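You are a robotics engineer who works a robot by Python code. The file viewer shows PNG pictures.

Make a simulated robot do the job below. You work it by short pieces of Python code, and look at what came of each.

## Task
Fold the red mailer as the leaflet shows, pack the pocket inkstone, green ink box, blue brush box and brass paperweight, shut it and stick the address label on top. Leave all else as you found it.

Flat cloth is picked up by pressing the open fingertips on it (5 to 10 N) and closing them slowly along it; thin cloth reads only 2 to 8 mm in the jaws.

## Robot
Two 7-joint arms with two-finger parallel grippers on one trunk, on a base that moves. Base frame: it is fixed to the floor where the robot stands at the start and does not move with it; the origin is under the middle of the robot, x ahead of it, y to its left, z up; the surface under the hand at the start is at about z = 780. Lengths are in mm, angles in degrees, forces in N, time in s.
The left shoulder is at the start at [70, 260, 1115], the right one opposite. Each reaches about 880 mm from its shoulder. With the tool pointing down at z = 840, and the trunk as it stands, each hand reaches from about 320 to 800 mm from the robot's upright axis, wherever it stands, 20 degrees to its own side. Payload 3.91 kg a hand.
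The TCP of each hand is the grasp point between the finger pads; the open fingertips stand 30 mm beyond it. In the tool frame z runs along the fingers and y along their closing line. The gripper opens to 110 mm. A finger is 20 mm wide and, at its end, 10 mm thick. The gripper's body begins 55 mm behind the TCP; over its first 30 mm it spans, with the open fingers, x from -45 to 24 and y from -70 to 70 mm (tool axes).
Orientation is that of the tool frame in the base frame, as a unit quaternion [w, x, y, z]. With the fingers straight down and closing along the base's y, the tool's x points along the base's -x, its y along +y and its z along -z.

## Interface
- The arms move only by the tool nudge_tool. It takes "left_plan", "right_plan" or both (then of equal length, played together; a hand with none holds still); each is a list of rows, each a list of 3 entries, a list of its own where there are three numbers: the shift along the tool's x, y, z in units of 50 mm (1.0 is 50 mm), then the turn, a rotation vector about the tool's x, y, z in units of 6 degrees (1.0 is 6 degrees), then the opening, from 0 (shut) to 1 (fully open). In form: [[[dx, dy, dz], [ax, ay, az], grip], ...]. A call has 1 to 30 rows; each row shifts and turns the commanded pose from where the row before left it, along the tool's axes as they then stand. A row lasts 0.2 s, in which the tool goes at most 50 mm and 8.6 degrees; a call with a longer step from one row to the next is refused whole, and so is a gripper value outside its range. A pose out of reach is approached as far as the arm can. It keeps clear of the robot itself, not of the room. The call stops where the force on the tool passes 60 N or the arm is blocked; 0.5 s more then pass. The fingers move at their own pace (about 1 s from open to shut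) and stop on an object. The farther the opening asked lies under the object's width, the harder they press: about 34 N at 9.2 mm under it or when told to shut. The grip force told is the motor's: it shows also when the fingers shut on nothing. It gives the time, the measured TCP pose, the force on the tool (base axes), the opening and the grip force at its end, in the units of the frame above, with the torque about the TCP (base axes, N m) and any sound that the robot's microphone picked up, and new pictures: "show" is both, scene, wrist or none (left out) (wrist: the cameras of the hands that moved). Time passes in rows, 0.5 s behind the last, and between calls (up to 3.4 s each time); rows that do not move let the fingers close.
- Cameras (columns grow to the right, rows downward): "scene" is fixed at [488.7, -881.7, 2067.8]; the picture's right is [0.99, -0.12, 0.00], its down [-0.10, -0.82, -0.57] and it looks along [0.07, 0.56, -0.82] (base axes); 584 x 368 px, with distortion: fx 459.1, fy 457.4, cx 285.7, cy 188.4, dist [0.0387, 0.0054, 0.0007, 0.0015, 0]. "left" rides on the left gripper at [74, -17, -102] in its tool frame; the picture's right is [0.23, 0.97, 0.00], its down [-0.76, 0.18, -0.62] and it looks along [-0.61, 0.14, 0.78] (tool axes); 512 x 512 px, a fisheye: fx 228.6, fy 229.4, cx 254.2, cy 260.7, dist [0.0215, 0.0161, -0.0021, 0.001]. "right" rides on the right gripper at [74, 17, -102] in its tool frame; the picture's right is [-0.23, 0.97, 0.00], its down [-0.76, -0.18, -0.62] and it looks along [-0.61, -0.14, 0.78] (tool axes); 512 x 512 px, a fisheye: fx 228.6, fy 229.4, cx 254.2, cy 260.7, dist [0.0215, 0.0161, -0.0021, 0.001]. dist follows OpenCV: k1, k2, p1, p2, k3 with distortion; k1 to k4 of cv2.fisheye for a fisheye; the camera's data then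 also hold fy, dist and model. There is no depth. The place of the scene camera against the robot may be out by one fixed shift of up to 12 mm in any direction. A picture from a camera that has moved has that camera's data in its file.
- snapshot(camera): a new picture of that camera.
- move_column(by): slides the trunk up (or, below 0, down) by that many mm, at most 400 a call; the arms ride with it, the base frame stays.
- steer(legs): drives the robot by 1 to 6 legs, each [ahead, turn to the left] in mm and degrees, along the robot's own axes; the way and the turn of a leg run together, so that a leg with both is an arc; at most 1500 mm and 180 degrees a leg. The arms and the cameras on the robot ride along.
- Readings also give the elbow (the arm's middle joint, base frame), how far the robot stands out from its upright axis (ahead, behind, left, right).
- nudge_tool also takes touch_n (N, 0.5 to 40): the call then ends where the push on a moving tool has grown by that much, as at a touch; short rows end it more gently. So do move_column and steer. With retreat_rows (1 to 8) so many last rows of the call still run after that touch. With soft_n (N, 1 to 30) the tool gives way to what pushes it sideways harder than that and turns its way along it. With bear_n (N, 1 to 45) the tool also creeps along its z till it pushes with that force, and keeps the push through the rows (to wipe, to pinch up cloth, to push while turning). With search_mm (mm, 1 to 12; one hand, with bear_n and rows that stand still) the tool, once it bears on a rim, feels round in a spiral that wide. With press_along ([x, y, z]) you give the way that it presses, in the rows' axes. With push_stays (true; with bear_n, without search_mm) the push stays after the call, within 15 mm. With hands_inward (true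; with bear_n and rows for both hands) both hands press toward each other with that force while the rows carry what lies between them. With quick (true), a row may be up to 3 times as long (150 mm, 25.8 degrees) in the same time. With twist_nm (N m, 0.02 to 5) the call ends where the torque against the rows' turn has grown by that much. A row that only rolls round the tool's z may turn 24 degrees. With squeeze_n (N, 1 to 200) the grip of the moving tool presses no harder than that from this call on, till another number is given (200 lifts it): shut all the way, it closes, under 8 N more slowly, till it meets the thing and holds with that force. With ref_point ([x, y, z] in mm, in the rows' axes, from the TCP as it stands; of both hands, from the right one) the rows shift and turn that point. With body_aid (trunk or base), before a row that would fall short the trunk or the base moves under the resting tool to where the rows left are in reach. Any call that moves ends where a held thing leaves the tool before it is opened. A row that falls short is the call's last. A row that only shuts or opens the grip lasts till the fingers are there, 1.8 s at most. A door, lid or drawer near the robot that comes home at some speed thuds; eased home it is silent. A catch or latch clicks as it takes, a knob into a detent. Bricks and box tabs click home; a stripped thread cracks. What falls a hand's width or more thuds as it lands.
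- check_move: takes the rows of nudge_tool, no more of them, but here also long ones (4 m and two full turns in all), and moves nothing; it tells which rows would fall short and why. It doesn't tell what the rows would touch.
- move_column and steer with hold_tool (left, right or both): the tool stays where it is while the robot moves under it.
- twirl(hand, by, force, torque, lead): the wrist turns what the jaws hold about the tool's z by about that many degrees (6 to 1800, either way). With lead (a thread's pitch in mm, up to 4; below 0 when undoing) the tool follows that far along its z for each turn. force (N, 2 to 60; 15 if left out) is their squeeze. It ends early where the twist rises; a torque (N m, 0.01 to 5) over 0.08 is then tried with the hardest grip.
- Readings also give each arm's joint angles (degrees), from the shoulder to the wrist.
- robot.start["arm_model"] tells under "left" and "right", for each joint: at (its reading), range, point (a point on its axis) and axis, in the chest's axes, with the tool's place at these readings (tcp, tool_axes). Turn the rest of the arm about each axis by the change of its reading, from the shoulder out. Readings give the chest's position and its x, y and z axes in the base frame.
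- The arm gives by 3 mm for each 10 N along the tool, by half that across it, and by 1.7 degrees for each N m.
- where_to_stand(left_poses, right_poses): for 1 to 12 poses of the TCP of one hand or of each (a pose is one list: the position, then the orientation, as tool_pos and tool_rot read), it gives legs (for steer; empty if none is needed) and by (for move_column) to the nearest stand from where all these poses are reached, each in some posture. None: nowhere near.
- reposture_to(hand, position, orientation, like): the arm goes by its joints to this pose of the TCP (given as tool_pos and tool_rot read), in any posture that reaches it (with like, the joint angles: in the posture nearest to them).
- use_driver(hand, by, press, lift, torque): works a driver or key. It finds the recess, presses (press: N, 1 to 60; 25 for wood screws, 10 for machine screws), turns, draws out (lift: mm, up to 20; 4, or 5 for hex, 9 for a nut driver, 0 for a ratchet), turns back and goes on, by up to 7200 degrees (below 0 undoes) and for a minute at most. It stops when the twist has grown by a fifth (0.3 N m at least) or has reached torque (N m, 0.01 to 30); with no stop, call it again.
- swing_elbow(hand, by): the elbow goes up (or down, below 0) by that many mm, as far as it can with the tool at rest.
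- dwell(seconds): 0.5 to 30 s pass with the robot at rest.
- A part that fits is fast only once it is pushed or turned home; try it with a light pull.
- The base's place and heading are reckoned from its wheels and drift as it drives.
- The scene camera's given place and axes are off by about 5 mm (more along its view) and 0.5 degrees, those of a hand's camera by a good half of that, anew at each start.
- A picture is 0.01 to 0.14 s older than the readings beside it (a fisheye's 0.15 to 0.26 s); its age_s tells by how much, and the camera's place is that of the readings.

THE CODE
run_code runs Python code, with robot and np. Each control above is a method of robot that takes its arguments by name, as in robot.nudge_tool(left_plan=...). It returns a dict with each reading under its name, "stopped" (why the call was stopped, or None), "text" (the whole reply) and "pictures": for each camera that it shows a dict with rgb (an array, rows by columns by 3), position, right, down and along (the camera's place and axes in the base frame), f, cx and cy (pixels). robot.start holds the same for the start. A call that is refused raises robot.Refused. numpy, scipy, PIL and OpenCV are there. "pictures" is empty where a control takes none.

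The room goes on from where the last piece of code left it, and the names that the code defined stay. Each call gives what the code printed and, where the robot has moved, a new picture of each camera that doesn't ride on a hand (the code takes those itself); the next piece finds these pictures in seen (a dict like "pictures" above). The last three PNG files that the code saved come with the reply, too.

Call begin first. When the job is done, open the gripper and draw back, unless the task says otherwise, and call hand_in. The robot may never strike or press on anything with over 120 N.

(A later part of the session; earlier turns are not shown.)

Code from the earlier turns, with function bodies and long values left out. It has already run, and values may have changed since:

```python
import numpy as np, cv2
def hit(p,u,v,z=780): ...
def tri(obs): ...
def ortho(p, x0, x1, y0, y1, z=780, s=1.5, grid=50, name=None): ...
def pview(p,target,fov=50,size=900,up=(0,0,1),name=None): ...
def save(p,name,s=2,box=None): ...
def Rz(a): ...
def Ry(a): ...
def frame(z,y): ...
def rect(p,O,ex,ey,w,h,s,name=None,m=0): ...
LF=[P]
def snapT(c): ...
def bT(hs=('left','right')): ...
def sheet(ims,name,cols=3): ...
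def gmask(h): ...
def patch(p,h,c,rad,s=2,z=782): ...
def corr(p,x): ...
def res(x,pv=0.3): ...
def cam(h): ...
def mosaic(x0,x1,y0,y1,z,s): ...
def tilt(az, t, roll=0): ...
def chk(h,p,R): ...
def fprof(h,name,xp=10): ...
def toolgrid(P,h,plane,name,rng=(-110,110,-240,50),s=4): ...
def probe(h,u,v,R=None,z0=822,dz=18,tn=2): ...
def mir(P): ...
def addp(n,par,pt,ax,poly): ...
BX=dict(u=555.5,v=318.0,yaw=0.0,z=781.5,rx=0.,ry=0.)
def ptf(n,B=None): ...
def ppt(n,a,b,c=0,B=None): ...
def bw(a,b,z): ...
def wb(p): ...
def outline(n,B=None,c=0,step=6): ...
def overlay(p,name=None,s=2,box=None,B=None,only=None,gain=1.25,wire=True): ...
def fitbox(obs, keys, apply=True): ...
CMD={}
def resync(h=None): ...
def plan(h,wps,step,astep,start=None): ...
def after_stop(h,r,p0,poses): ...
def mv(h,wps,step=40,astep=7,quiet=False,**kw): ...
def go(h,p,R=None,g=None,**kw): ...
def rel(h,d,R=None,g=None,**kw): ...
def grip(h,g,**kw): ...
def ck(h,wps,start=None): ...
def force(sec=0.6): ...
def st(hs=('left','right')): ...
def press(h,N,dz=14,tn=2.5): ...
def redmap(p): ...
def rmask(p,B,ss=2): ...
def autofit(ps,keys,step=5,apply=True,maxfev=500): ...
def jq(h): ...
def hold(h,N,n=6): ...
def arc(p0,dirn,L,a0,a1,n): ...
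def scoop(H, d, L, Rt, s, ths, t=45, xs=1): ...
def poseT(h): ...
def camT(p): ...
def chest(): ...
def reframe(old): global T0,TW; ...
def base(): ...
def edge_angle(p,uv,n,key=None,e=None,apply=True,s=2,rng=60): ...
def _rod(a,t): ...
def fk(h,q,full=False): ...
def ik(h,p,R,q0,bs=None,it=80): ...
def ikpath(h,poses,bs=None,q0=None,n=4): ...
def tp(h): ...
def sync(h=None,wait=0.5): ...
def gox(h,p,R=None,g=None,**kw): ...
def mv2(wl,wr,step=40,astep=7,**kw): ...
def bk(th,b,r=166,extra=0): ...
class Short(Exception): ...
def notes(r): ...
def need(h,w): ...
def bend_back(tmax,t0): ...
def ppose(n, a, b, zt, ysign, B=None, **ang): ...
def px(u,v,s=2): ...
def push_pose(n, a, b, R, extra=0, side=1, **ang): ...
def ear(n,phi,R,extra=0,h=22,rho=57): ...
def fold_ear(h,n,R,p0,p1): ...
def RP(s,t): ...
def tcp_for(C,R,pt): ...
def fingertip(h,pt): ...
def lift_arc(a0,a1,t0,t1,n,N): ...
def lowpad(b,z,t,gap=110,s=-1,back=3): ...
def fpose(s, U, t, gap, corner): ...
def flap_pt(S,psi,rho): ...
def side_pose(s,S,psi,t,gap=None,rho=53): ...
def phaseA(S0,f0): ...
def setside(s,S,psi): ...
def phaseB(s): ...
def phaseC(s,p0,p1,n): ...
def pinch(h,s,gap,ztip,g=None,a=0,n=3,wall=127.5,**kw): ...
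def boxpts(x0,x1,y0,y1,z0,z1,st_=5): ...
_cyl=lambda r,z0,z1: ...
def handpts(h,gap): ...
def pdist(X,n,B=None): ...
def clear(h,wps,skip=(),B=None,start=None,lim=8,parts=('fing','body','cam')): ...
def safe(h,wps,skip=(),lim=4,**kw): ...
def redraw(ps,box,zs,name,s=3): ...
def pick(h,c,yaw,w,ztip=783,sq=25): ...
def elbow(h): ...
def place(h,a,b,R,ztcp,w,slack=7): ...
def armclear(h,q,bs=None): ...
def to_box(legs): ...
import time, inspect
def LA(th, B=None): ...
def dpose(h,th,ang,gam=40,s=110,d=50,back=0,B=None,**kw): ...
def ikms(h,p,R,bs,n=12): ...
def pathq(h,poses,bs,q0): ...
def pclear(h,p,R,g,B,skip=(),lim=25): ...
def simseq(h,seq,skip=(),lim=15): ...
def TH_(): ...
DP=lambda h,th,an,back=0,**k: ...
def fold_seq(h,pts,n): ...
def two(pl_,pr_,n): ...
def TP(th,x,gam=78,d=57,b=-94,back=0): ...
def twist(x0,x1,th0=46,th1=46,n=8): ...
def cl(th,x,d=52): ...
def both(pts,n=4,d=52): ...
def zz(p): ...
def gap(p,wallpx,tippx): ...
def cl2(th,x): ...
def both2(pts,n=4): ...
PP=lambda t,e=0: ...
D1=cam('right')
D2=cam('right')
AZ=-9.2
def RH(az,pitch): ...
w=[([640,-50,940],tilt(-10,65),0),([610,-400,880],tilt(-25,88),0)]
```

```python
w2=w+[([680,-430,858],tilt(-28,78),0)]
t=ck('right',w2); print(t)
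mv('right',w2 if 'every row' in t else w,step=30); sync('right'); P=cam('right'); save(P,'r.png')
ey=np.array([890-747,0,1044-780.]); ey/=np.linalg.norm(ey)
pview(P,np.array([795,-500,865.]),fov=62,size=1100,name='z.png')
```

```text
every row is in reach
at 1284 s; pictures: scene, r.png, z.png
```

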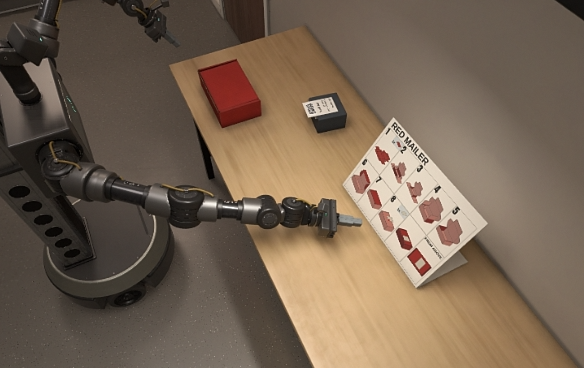

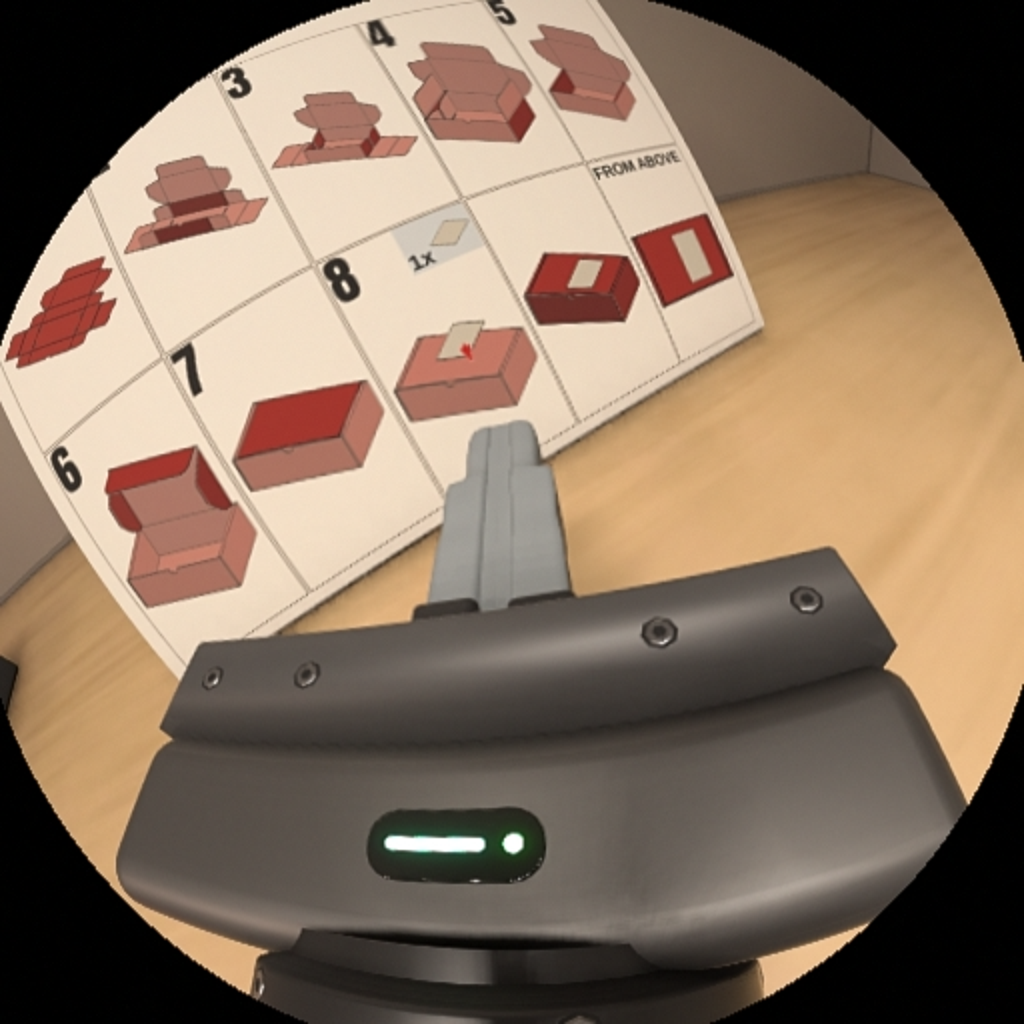

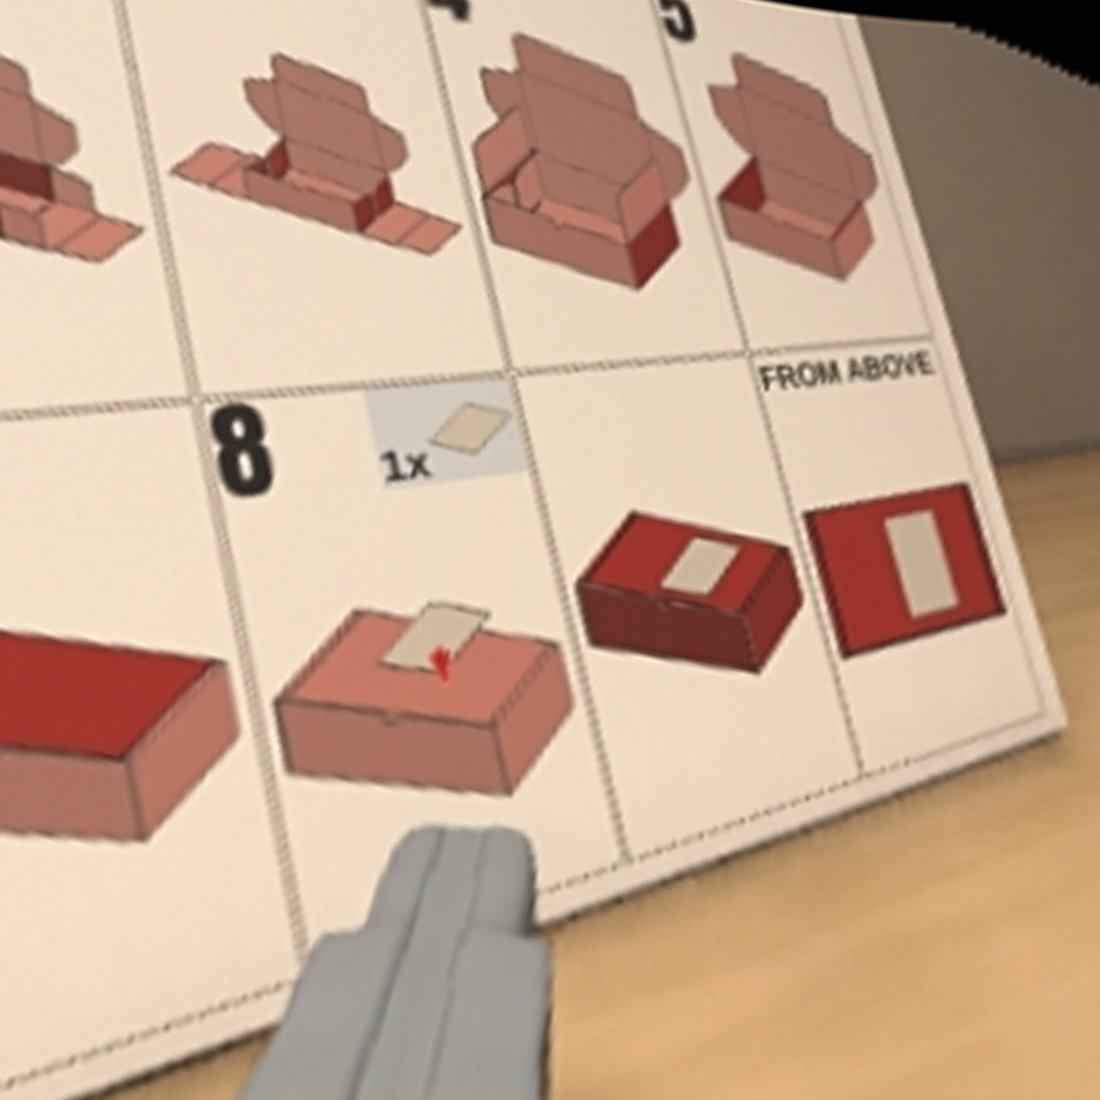

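```python
import cv2
H=cv2.getPerspectiveTransform(np.float32([(805,511),(971,482),(1006,613),(842,661)]),np.float32([(80.5,125),(80.5,-125),(-83,-125),(-83,125)]))
q=cv2.perspectiveTransform(np.float32([[(885,517),(934,510),(958,607),(910,620)]]),H)[0]; print(np.round(q,1),q.mean(0))
# triangulate the label corners from the two dispenser views
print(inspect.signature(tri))
w=[([600,-380,890],tilt(-25,85),0),([640,-50,940],tilt(-5,70),0),([690,40,900],tilt(0,85),0),([700,55,868],RH(3,0),0.25)]
safe('right',w,lim=25,step=30); sync('right'); D3=cam('right'); save(D3,'r.png'); st(['right']); print(elbow('right'))
```

```text
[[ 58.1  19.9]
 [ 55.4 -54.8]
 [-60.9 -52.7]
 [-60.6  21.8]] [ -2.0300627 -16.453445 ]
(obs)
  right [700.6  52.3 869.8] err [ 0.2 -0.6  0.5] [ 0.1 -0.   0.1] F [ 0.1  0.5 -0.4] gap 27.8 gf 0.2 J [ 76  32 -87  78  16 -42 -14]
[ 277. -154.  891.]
at 1293 s; pictures: scene, r.png
```

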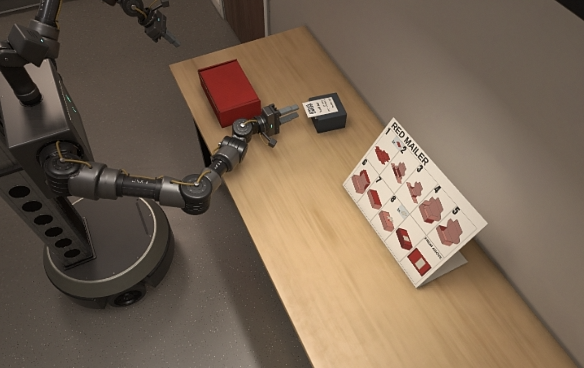

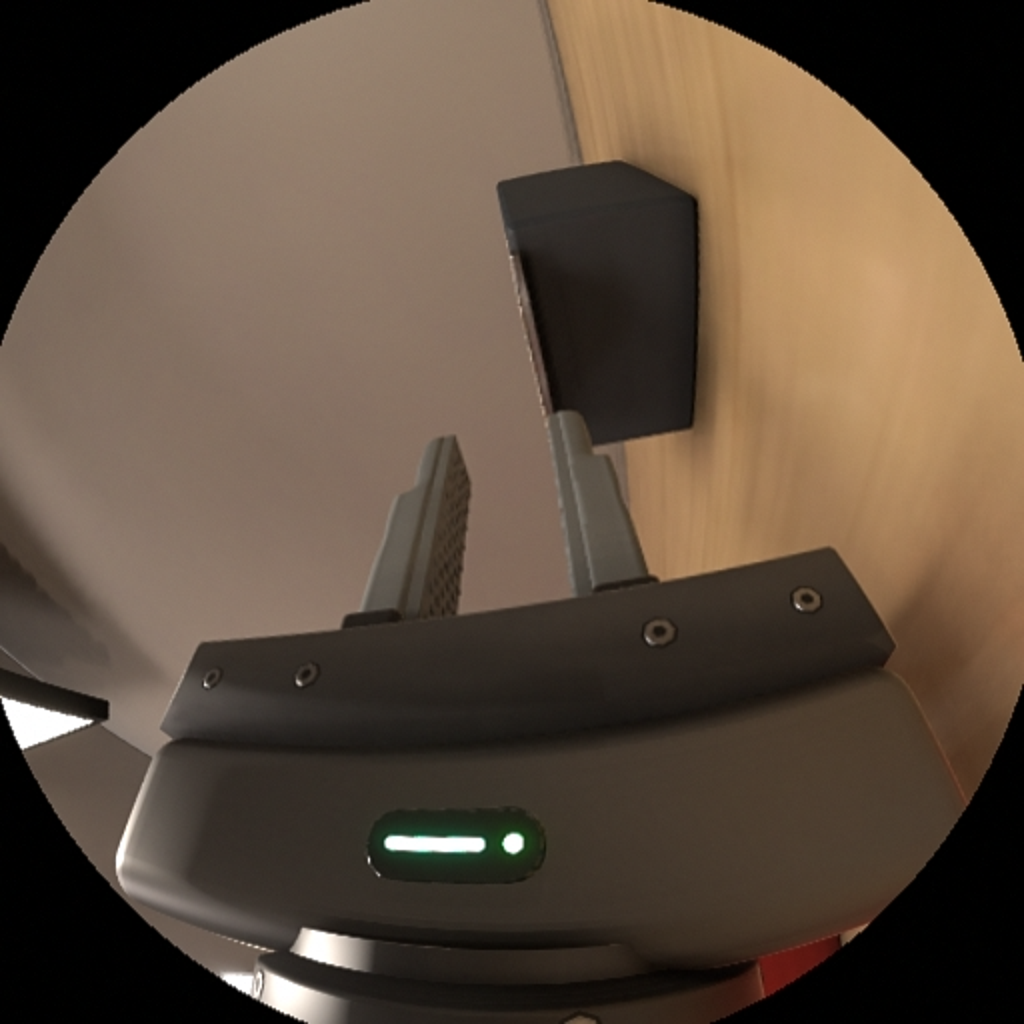

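```python
def T2(*obs): return tri([(p,u/2-0.5,v/2-0.5) for p,(u,v) in obs])
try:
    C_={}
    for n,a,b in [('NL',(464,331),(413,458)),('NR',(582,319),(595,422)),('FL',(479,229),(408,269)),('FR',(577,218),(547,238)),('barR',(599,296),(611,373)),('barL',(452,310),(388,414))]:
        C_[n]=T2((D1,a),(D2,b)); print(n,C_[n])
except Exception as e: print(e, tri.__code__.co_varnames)
print(D3['position'] if 'position' in D3 else D3.keys())
overlay(D3,'z.png',s=8,box=(220,70,360,230),wire=False,gain=2.2)
```

```text
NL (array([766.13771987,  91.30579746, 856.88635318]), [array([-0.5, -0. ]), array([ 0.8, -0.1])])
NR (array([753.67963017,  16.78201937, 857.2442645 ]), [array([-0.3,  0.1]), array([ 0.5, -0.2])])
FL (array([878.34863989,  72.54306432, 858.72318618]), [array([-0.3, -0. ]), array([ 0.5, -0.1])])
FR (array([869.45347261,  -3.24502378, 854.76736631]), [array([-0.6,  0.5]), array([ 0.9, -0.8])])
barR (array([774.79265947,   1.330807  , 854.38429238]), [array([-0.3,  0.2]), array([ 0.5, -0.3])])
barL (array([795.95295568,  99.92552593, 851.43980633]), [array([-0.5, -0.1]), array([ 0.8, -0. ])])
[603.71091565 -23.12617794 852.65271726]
at 1293 s; pictures: z.png
```

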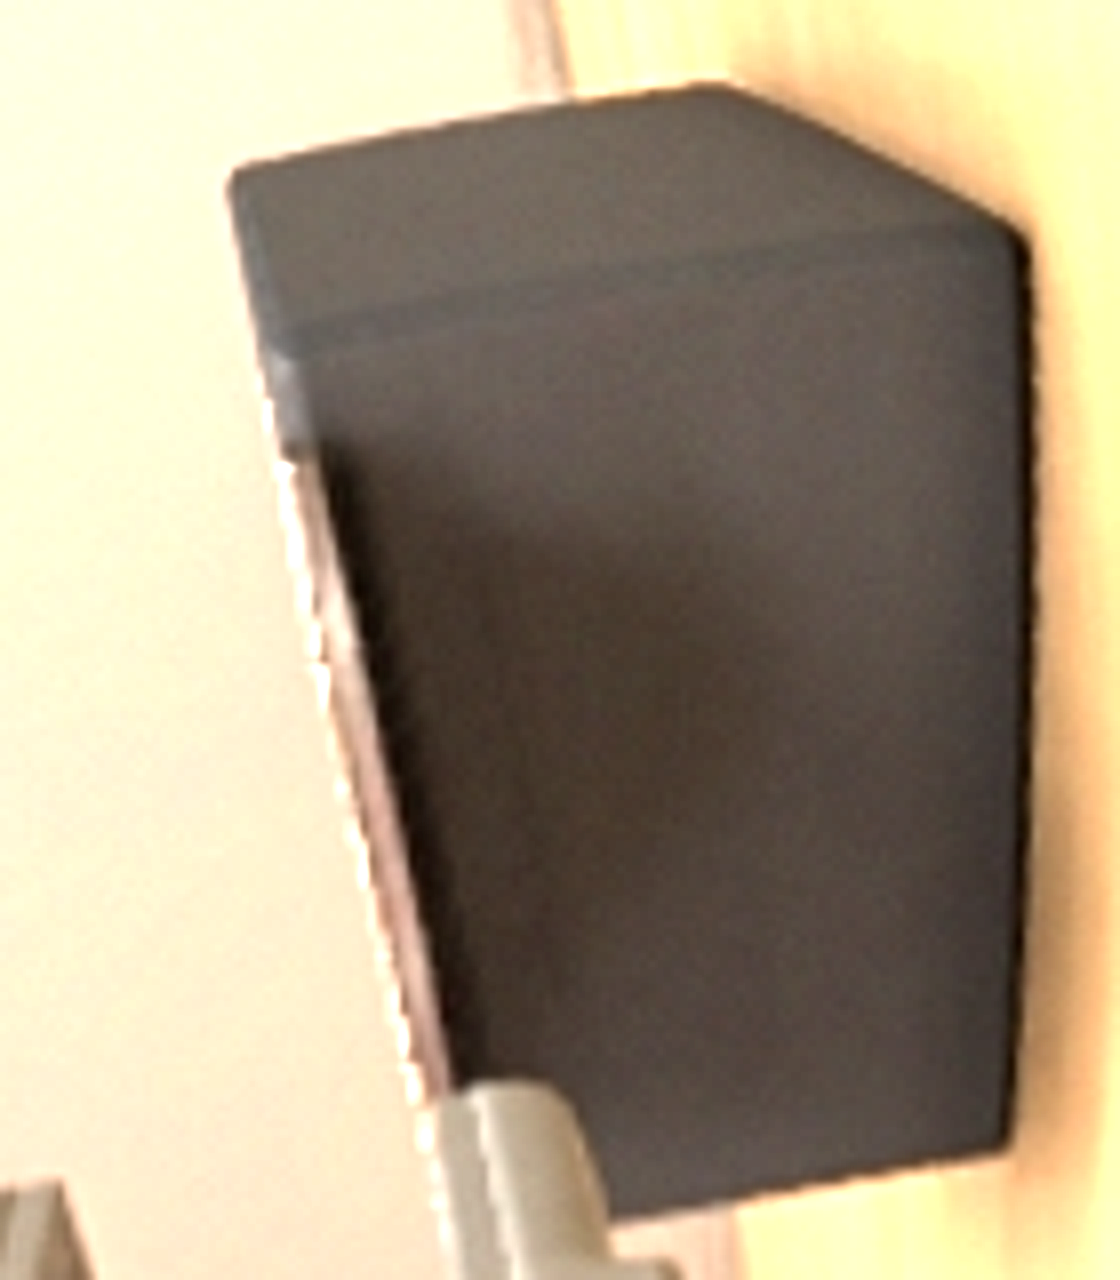

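```python
for uv in [(261,157.5),(271,200),(255.5,130)]:
    X=hit(D3,uv[0],uv[1],860); c=D3['position']; d=(X-c)/np.linalg.norm(X-c); d=d*np.sign(d[0]); print(np.round(c+d*(760-c[0])/d[0],1))
ortho(D2,730,900,-30,120,z=856.5,s=5,grid=10,name='o.png')
RG_l=RH(0,0); ZL=856.5
gox('right',[715,54,ZL],RG_l,0.18,step=10); D4=cam('right'); overlay(D4,'z.png',s=5,box=(170,90,370,290),wire=False,gain=1.6); print(tp('right')[0])
```

```text
[760.   20.9 855.3]
[760.   54.8 854.9]
[760.    1.4 854.7]
[715.28377945  54.25939491 856.21110755]
at 1296 s; pictures: scene, o.png, z.png
```

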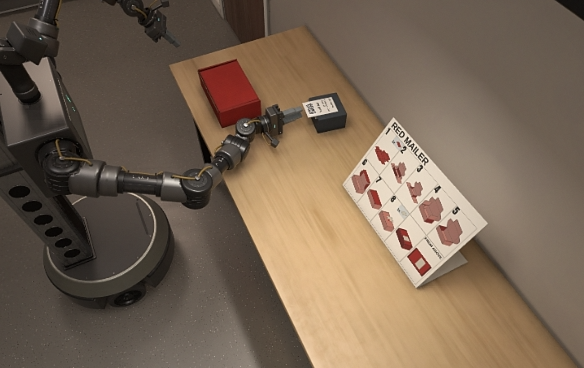

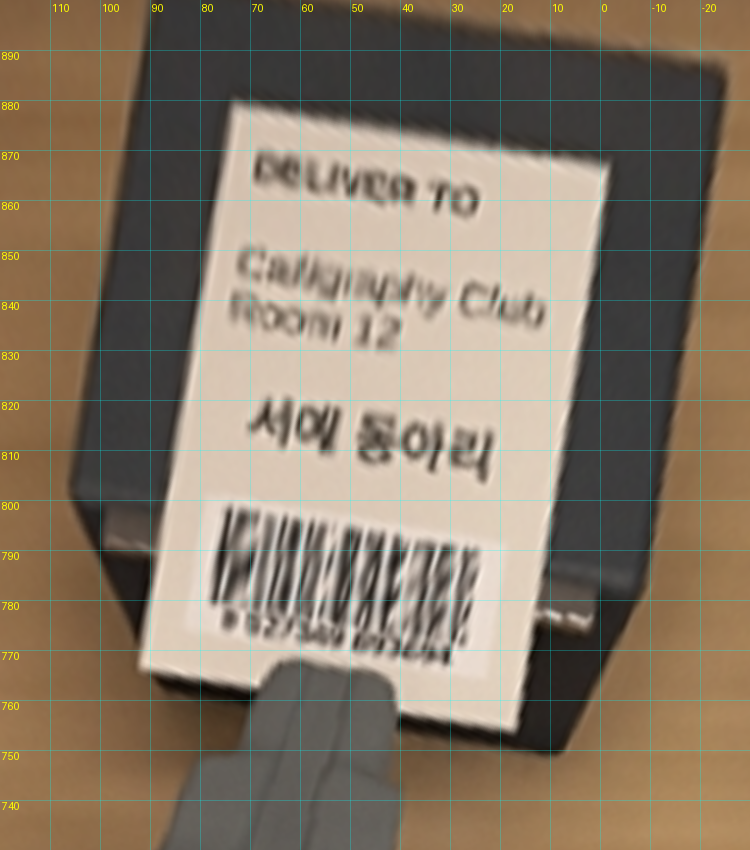

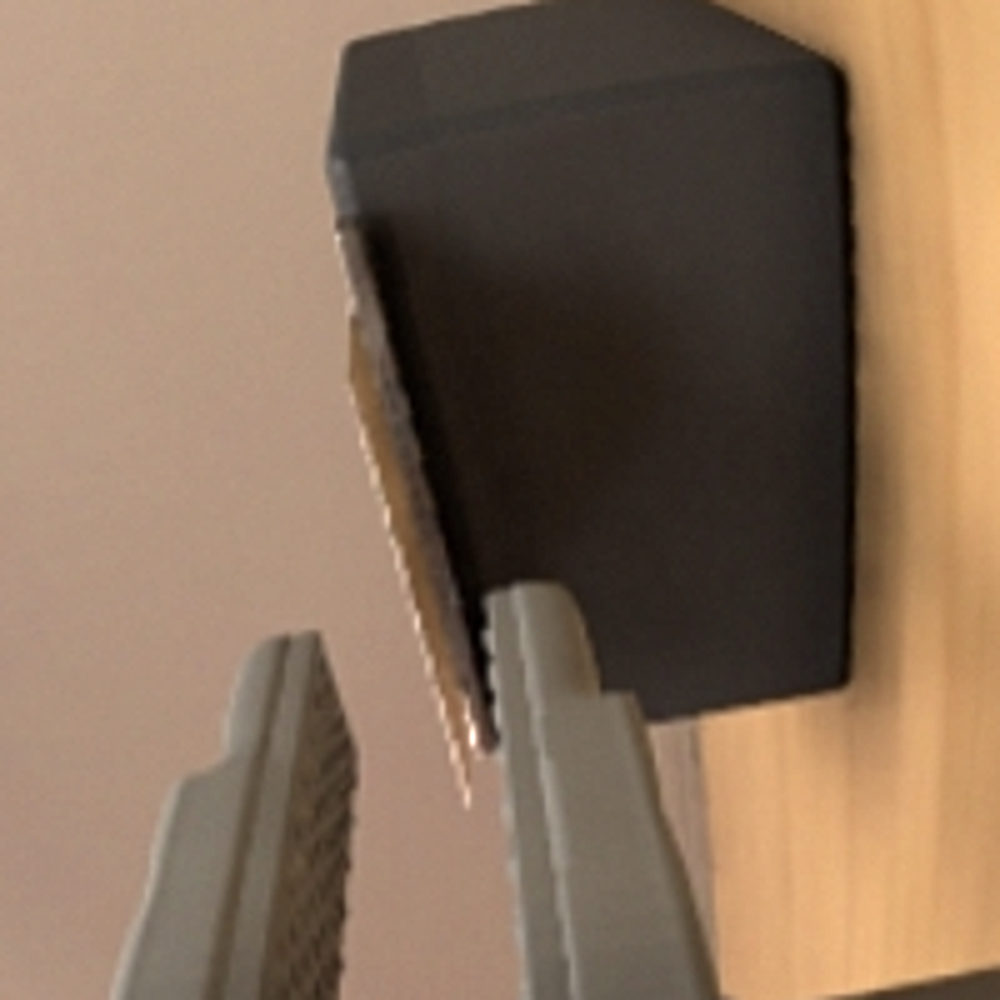

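```python
NR=tri([(D2,595/2-.5,422/2-.5),(D4,170+351/5-.5,90+378/5-.5),(D1,582/2-.5,319/2-.5)]); NL=tri([(D2,413/2-.5,458/2-.5),(D4,170+468/5-.5,90+808/5-.5),(D1,464/2-.5,331/2-.5)])
print(NR,NL); NC=(NR[0]+NL[0])/2; print(NC)
tg=np.array([NC[0]+16-30,NC[1],NC[2]])
r=go('right',tg,RG_l,step=4,touch_n=2.5); sync('right'); go('right',tg,RG_l); print(tp('right')[0])
D5=cam('right'); overlay(D5,'z0.png',s=5,box=(170,110,370,310),wire=False,gain=1.6)
mv('right',[(*CMD['right'],0.06,4)],squeeze_n=20); mv('right',[(*CMD['right'],0,6)],squeeze_n=20); force(); st(['right'])
D5=cam('right'); overlay(D5,'z.png',s=5,box=(170,110,370,310),wire=False,gain=1.6)
```

```text
(array([754.36376812,  16.71873004, 856.20826443]), [array([ 0.3, -0.4]), array([-0.3, -0.2]), array([-0.3,  0.3])]) (array([766.01827616,  91.52196875, 856.78994456]), [array([0.7, 0.2]), array([-0.2, -0.6]), array([-0.7,  0.1])])
[760.19102214  54.1203494  856.4991045 ]
sync right [ 2.8  0.6 -1.8]
[746.6329459   55.45067909 855.51277705]
  right [745.3  52.7 856.1] err [-0.9 -1.4 -0.4] [0.4 0.3 0.1] F [-0.1  0.1  0.1] gap 0.0 gf 31.3 J [ 75  24 -86  62  17 -36 -13]
at 1303 s; pictures: scene, z0.png, z.png
```

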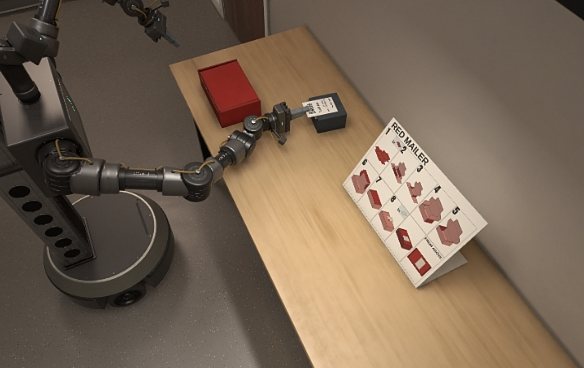

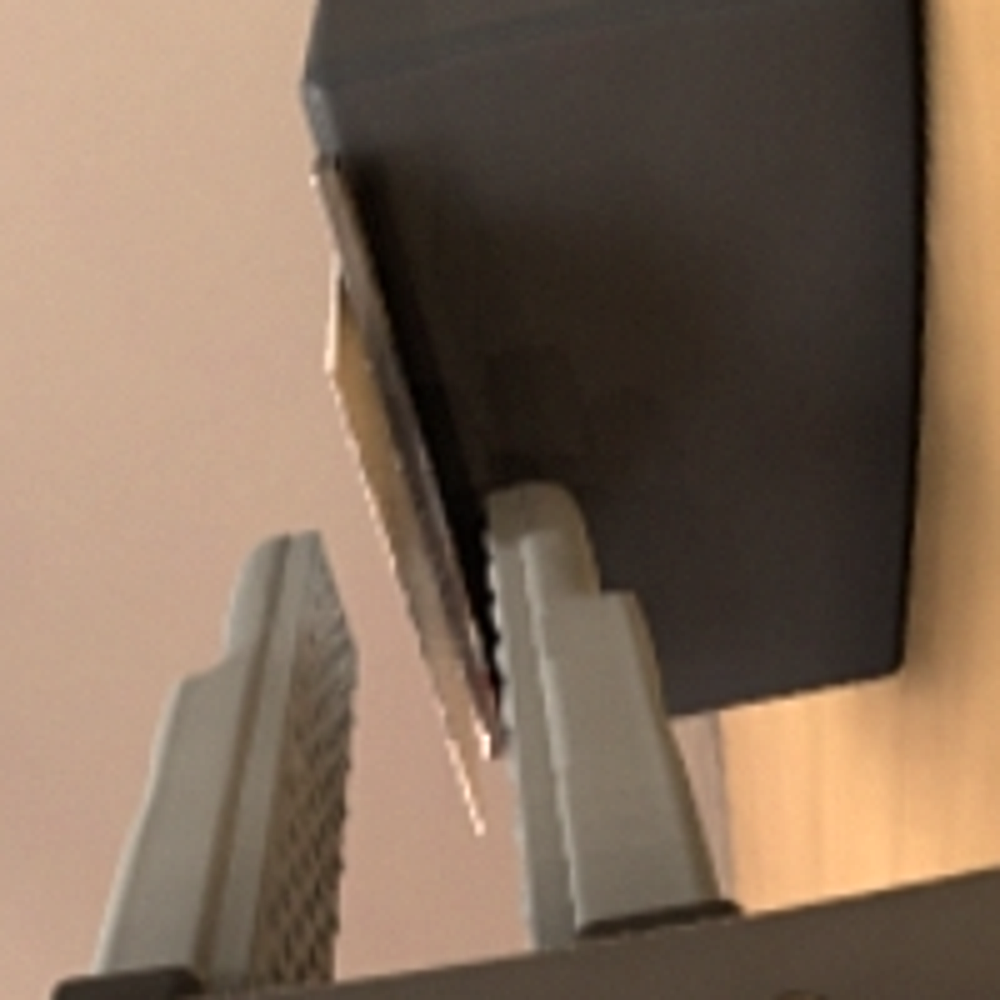

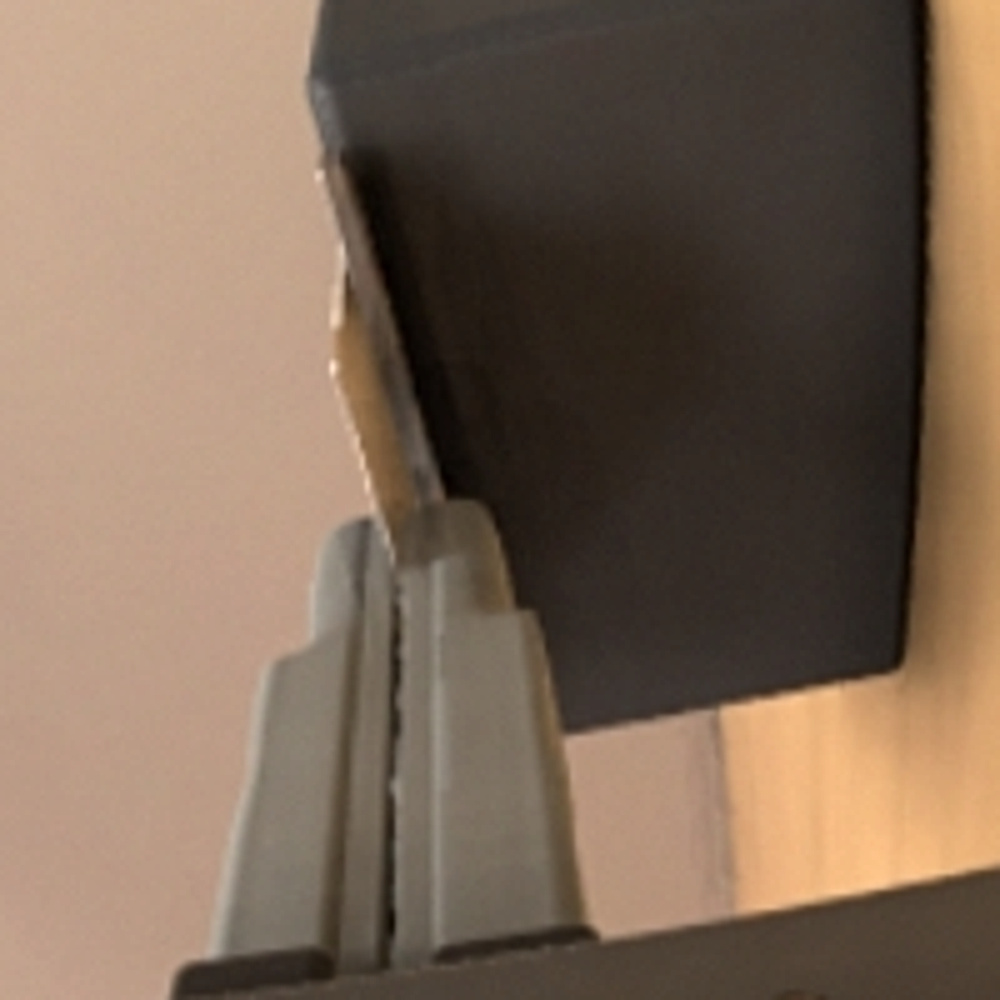

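```python
P_grasp=tp('right')
for i in range(3):
    r=rel('right',[0,0,5],step=1.2,touch_n=4,quiet=True); F=force(.6); print(r['stopped'],np.round(F['right'],2),np.round(tp('right')[0],1))
    if r['stopped']: break
D6=cam('right'); overlay(D6,'z.png',s=5,box=(170,70,370,290),wire=False,gain=1.6)
```

```text
None [-0.12  0.25  0.04] [744.9  53.  861.9]
None [ 0.45 -0.22  0.12] [744.8  53.2 866.2]
None [-0.37 -0.47  0.02] [746.3  53.7 872.2]
at 1309 s; pictures: scene, z.png
```

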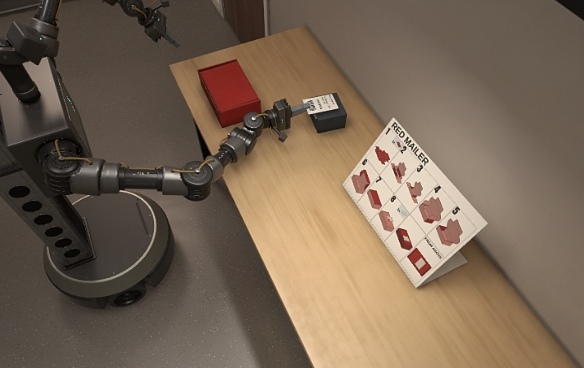

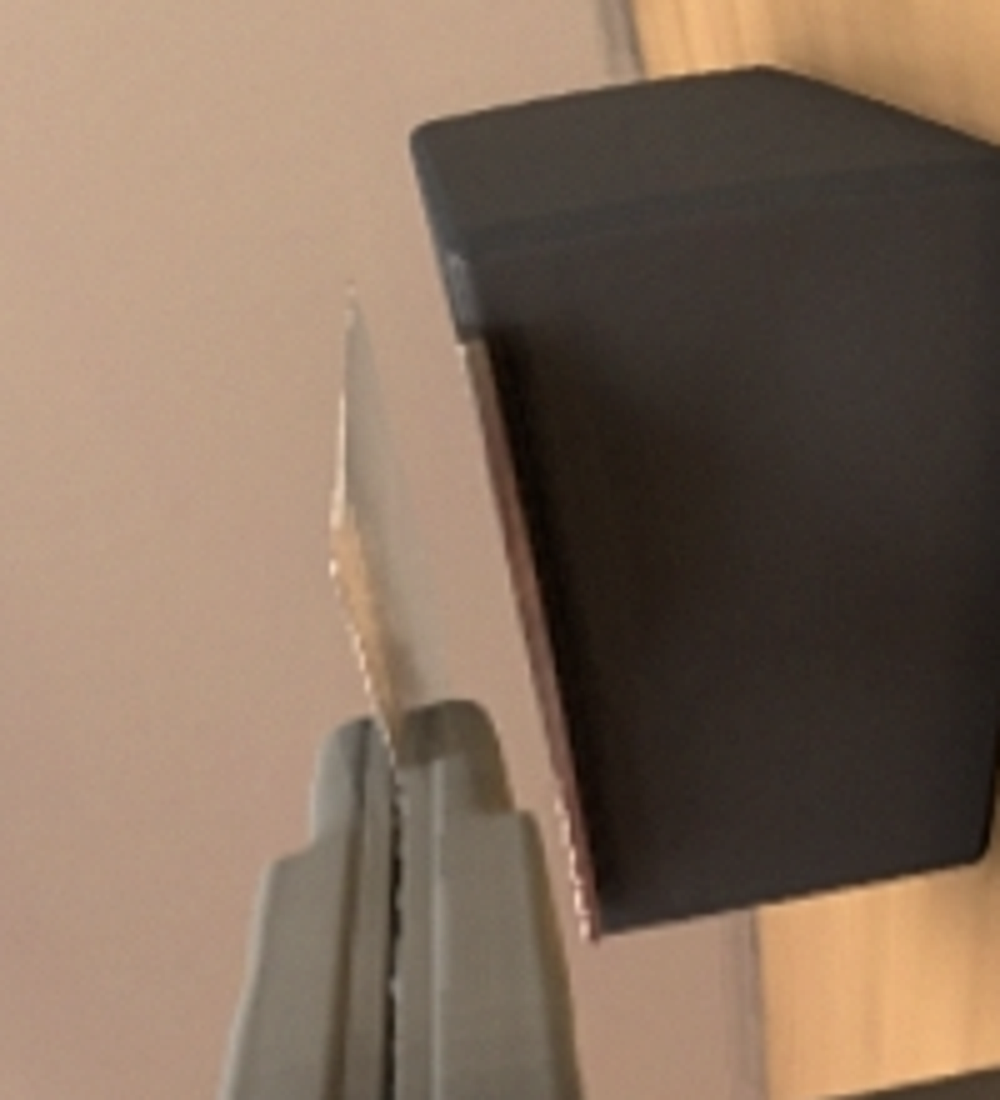

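```python
Y=BX['yaw']; AZP=Y+9.2
Rlab=RH(AZP,0); pl_=bw(-58.5,-17,925)-14*Rlab[:,2]
w=[([740,54,925],RG_l),([600,130,950],RH(5,0)),(pl_+[0,0,15],Rlab),(pl_,Rlab)]
print(clear('right',w,lim=20),ck('right',w+[(pl_+[0,0,-50],RH(AZP,8))]))
RPR=tilt(-45,35)
wl=[(bw(10,90,990),RPR,0)]
print(clear('left',wl,lim=20),ck('left',wl+[(push_pose('lid',160+50,-17,RPR,0,1),RPR)]))
```

```text
{} every row is in reach
{} every row is in reach
at 1309 s; pictures: scene
```

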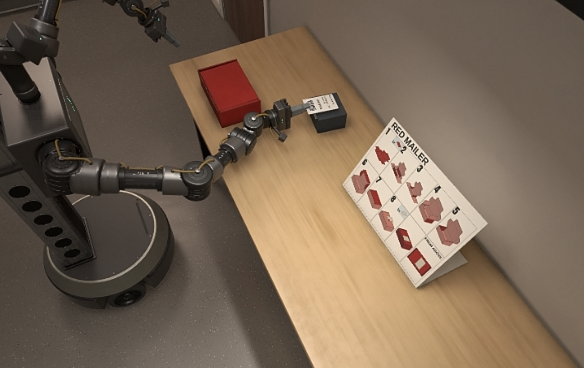

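```python
mv('right',w,step=18); sync('right'); mv('left',wl,step=25); sync('left'); st(); print(elbow('right'),elbow('left'))
L1=cam('left'); R1=cam('right'); overlay(L1,'l.png'); overlay(R1,'r.png')
ortho(L1,440,660,190,360,z=tp('right')[0][2],s=4,grid=20,name='o.png'); print(np.round(bw(-58.5,-17,925),1),np.round(bw(56.5,-17,925),1))
```

```text
sync right [1.1 1.5 3.1]
sync left [0.1 3.3 0.1]
  left [566.7 382.8 990.2] err [ 0.6 -1.2  0.1] [ 0.  -0.   0.2] F [-0.1  0.1 -0.1] gap 0.0 gf 2.2 J [ 126   17 -118   74  -46   28  -64]
  right [482.5 272.9 927.1] err [-0.6 -1.3 -1. ] [-0.1  0.1 -0.1] F [-0.1  0.2  0.2] gap 0.0 gf 32.0 J [ 106    9 -128  116   42  -94   -3]
[ 315.  -12. 1067.] [ 250.  622. 1187.]
[495.9 274.8 925. ] [610.9 273.  925. ]
at 1318 s; pictures: scene, l.png, r.png, o.png
```

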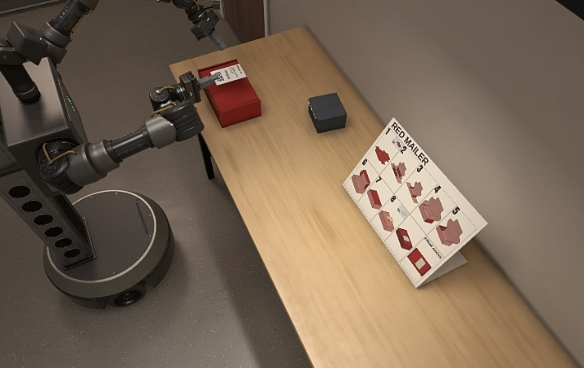

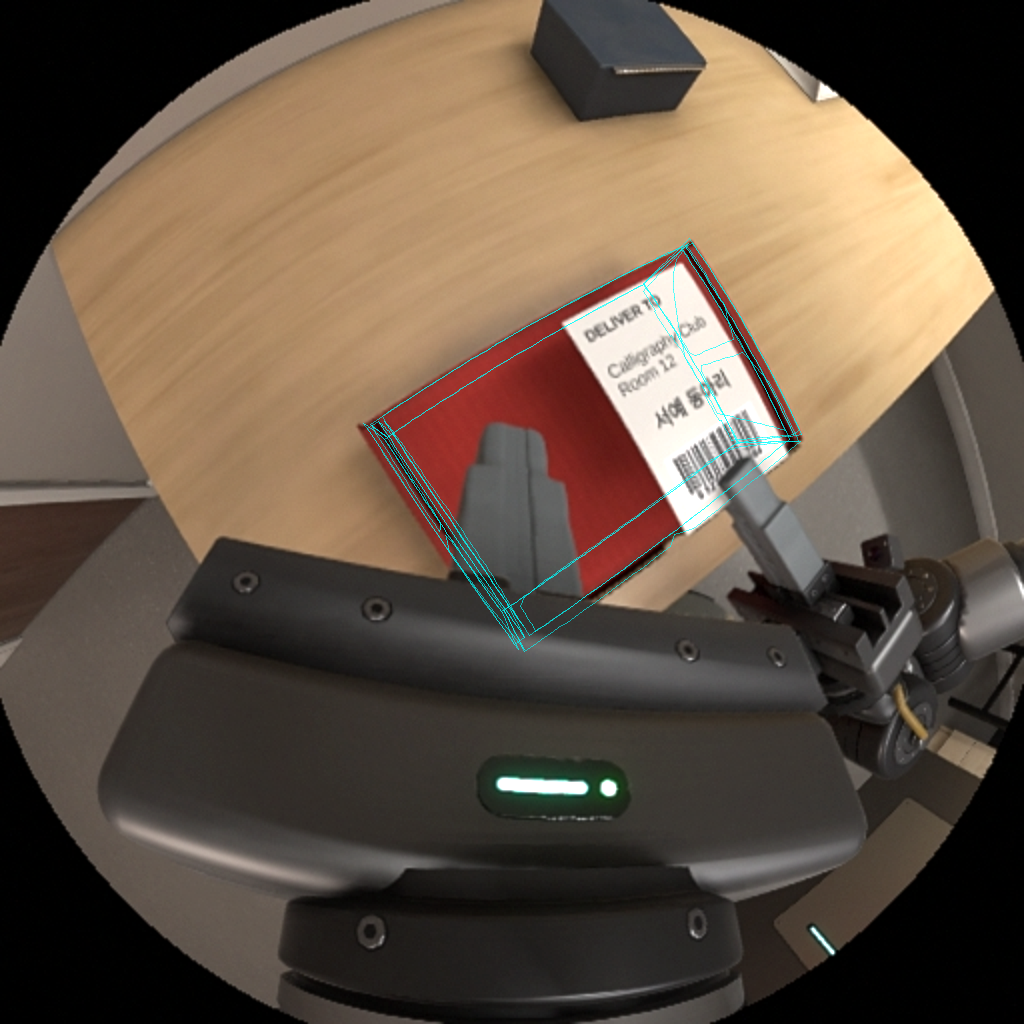

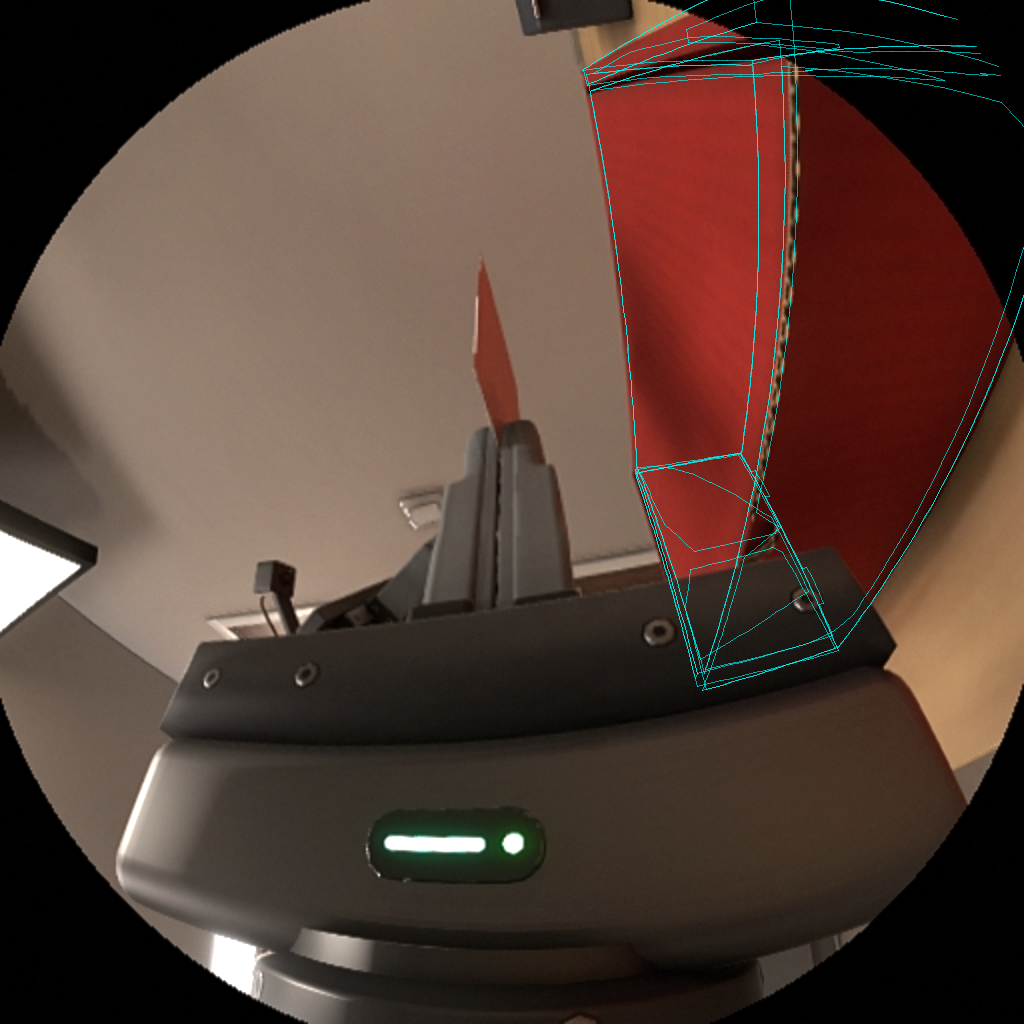

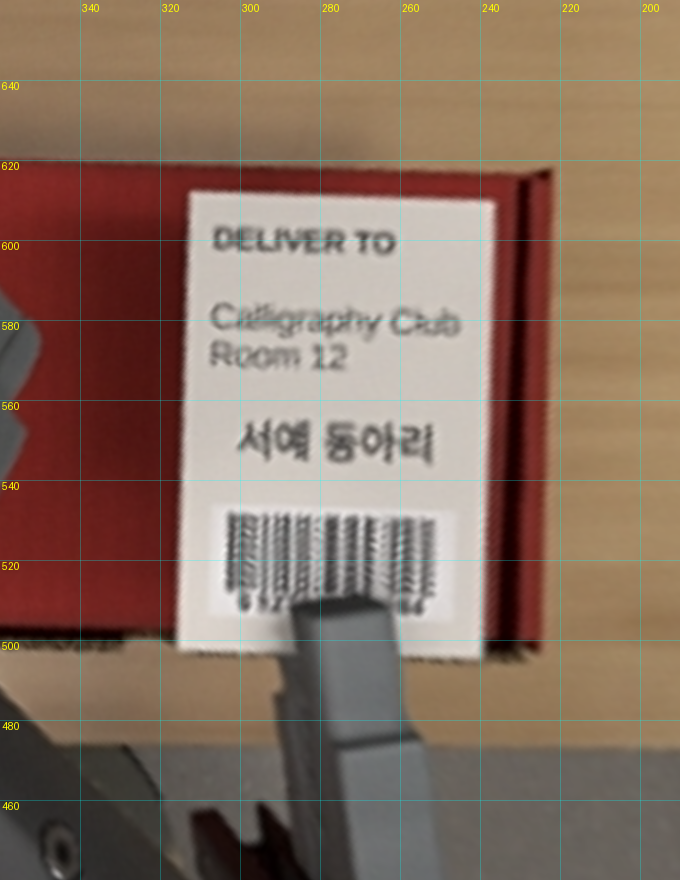

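```python
PHI=8.0
def LP(zfar,phi=PHI):
    Rp_=Rz(Y)@Ry(phi)@Rz(-Y); R=Rp_@Rlab
    near=bw(-58.5,-18.5,zfar+114*np.sin(np.radians(phi)))
    return near-14*R[:,2],R
for z in (868,863): print(pclear('right',*LP(z),0,BX,lim=30))
gox('right',*LP(890),step=10); gox('right',*LP(870),step=5); st(['right']); print(np.round(tp('right')[0]-LP(870)[0],1))
R1=cam('right'); overlay(R1,'z.png',s=5,box=(190,100,370,300),wire=False,gain=1.5); L1=cam('left'); save(L1,'l.png')
```

```text
{('fing', 'F'): 9.3, ('fing', 'lid'): 9.1, ('fing', 'tuck'): 9.8}
{('fing', 'F'): 4.4, ('fing', 'lid'): 4.1, ('fing', 'tuck'): 4.8}
sync right [-3.1 -1.1 -0.9]
  right [483.  271.8 885.6] err [ 0.9  0.5 -2.2] [-0.3 -0.3  0.1] F [-0.5 -0.4 -0.2] gap 0.0 gf 32.3 J [  94   13 -117  115   43  -91  -17]
[ 1.3  0.4 -0.8]
at 1322 s; pictures: scene, z.png, l.png
```

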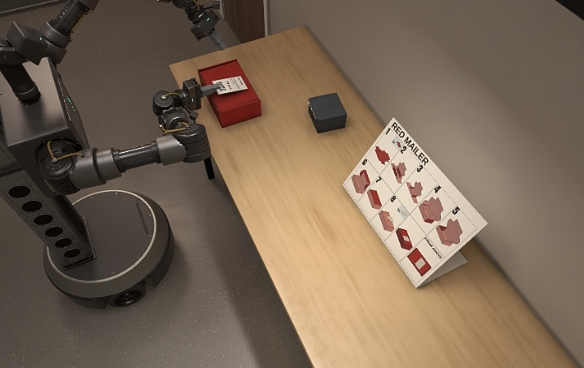

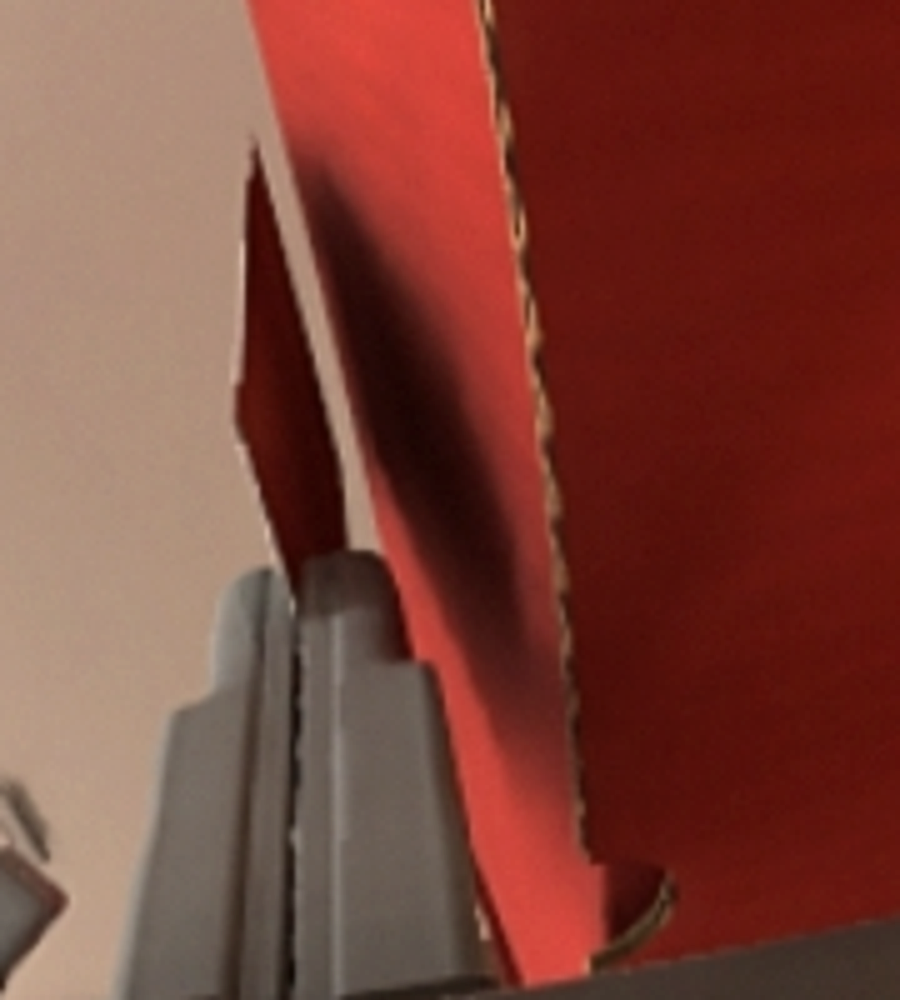

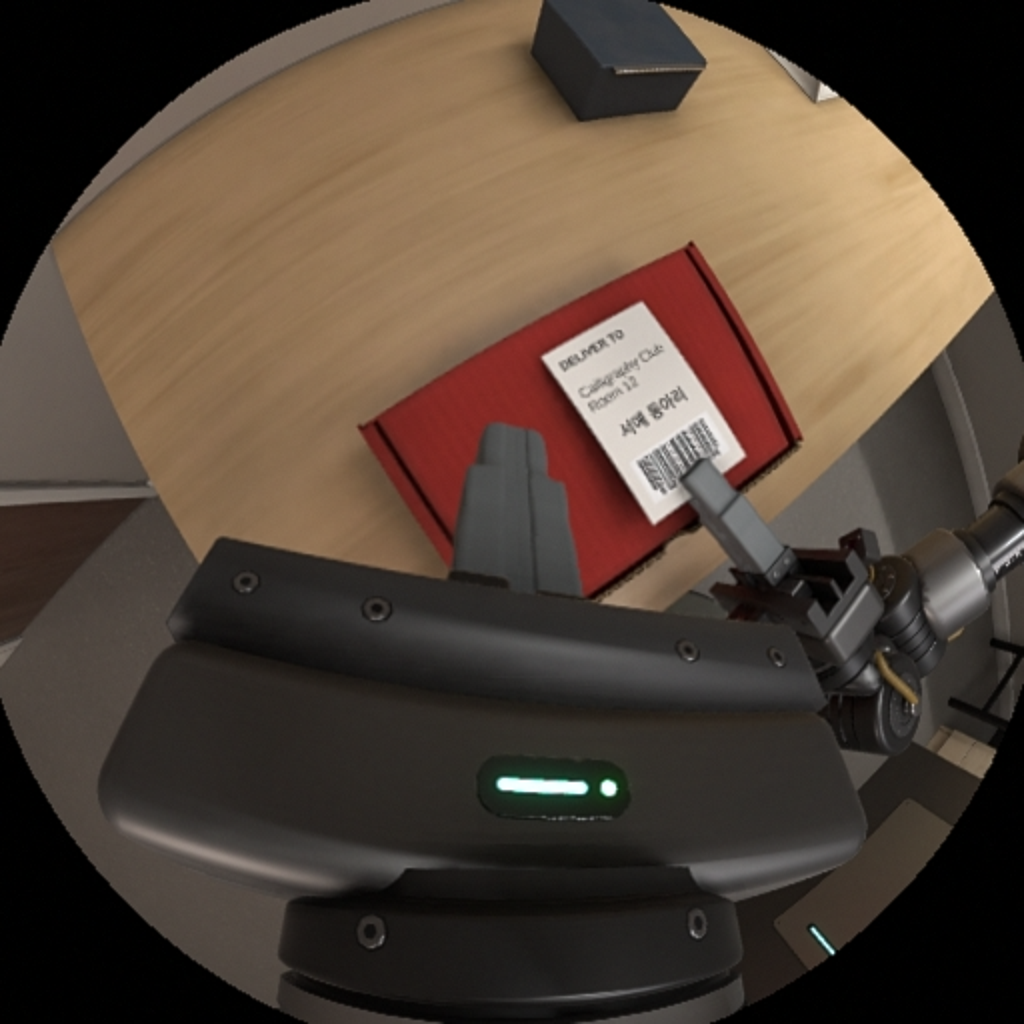

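```python
for nm,uv,z in [('FL',(541,357),870),('FR',(641,302),870),('NL',(655,525),885.5),('NR',(746,455),885.5),('bBL',(359,425),865),('bBR',(693,240),865),('bFR',(803,440),865)]:
    print(nm,np.round(wb(hit(L1,uv[0]/2-.5,uv[1]/2-.5,z)),1))
r=go('right',*LP(863),step=1.2,touch_n=3,quiet=True); F=force(.8); print(r['stopped'],np.round(F['right'],2),np.round(tp('right')[0]-LP(863)[0],1))
R1=cam('right'); overlay(R1,'z.png',s=5,box=(190,100,370,300),wire=False,gain=1.5)
```

```text
FL [ 56.3  20.6 870. ]
FR [ 55.5 -55.5 870. ]
NL [-57.9  20.7 885.5]
NR [-57.8 -55.6 885.5]
bBL [ 80.4 127.9 865. ]
bBR [  77.8 -125.5  865. ]
bFR [ -83.1 -122.3  865. ]
None [ 0.69 -0.31  1.13] [ 0.5 -0.1 -0.8]
at 1325 s; pictures: scene, z.png
```

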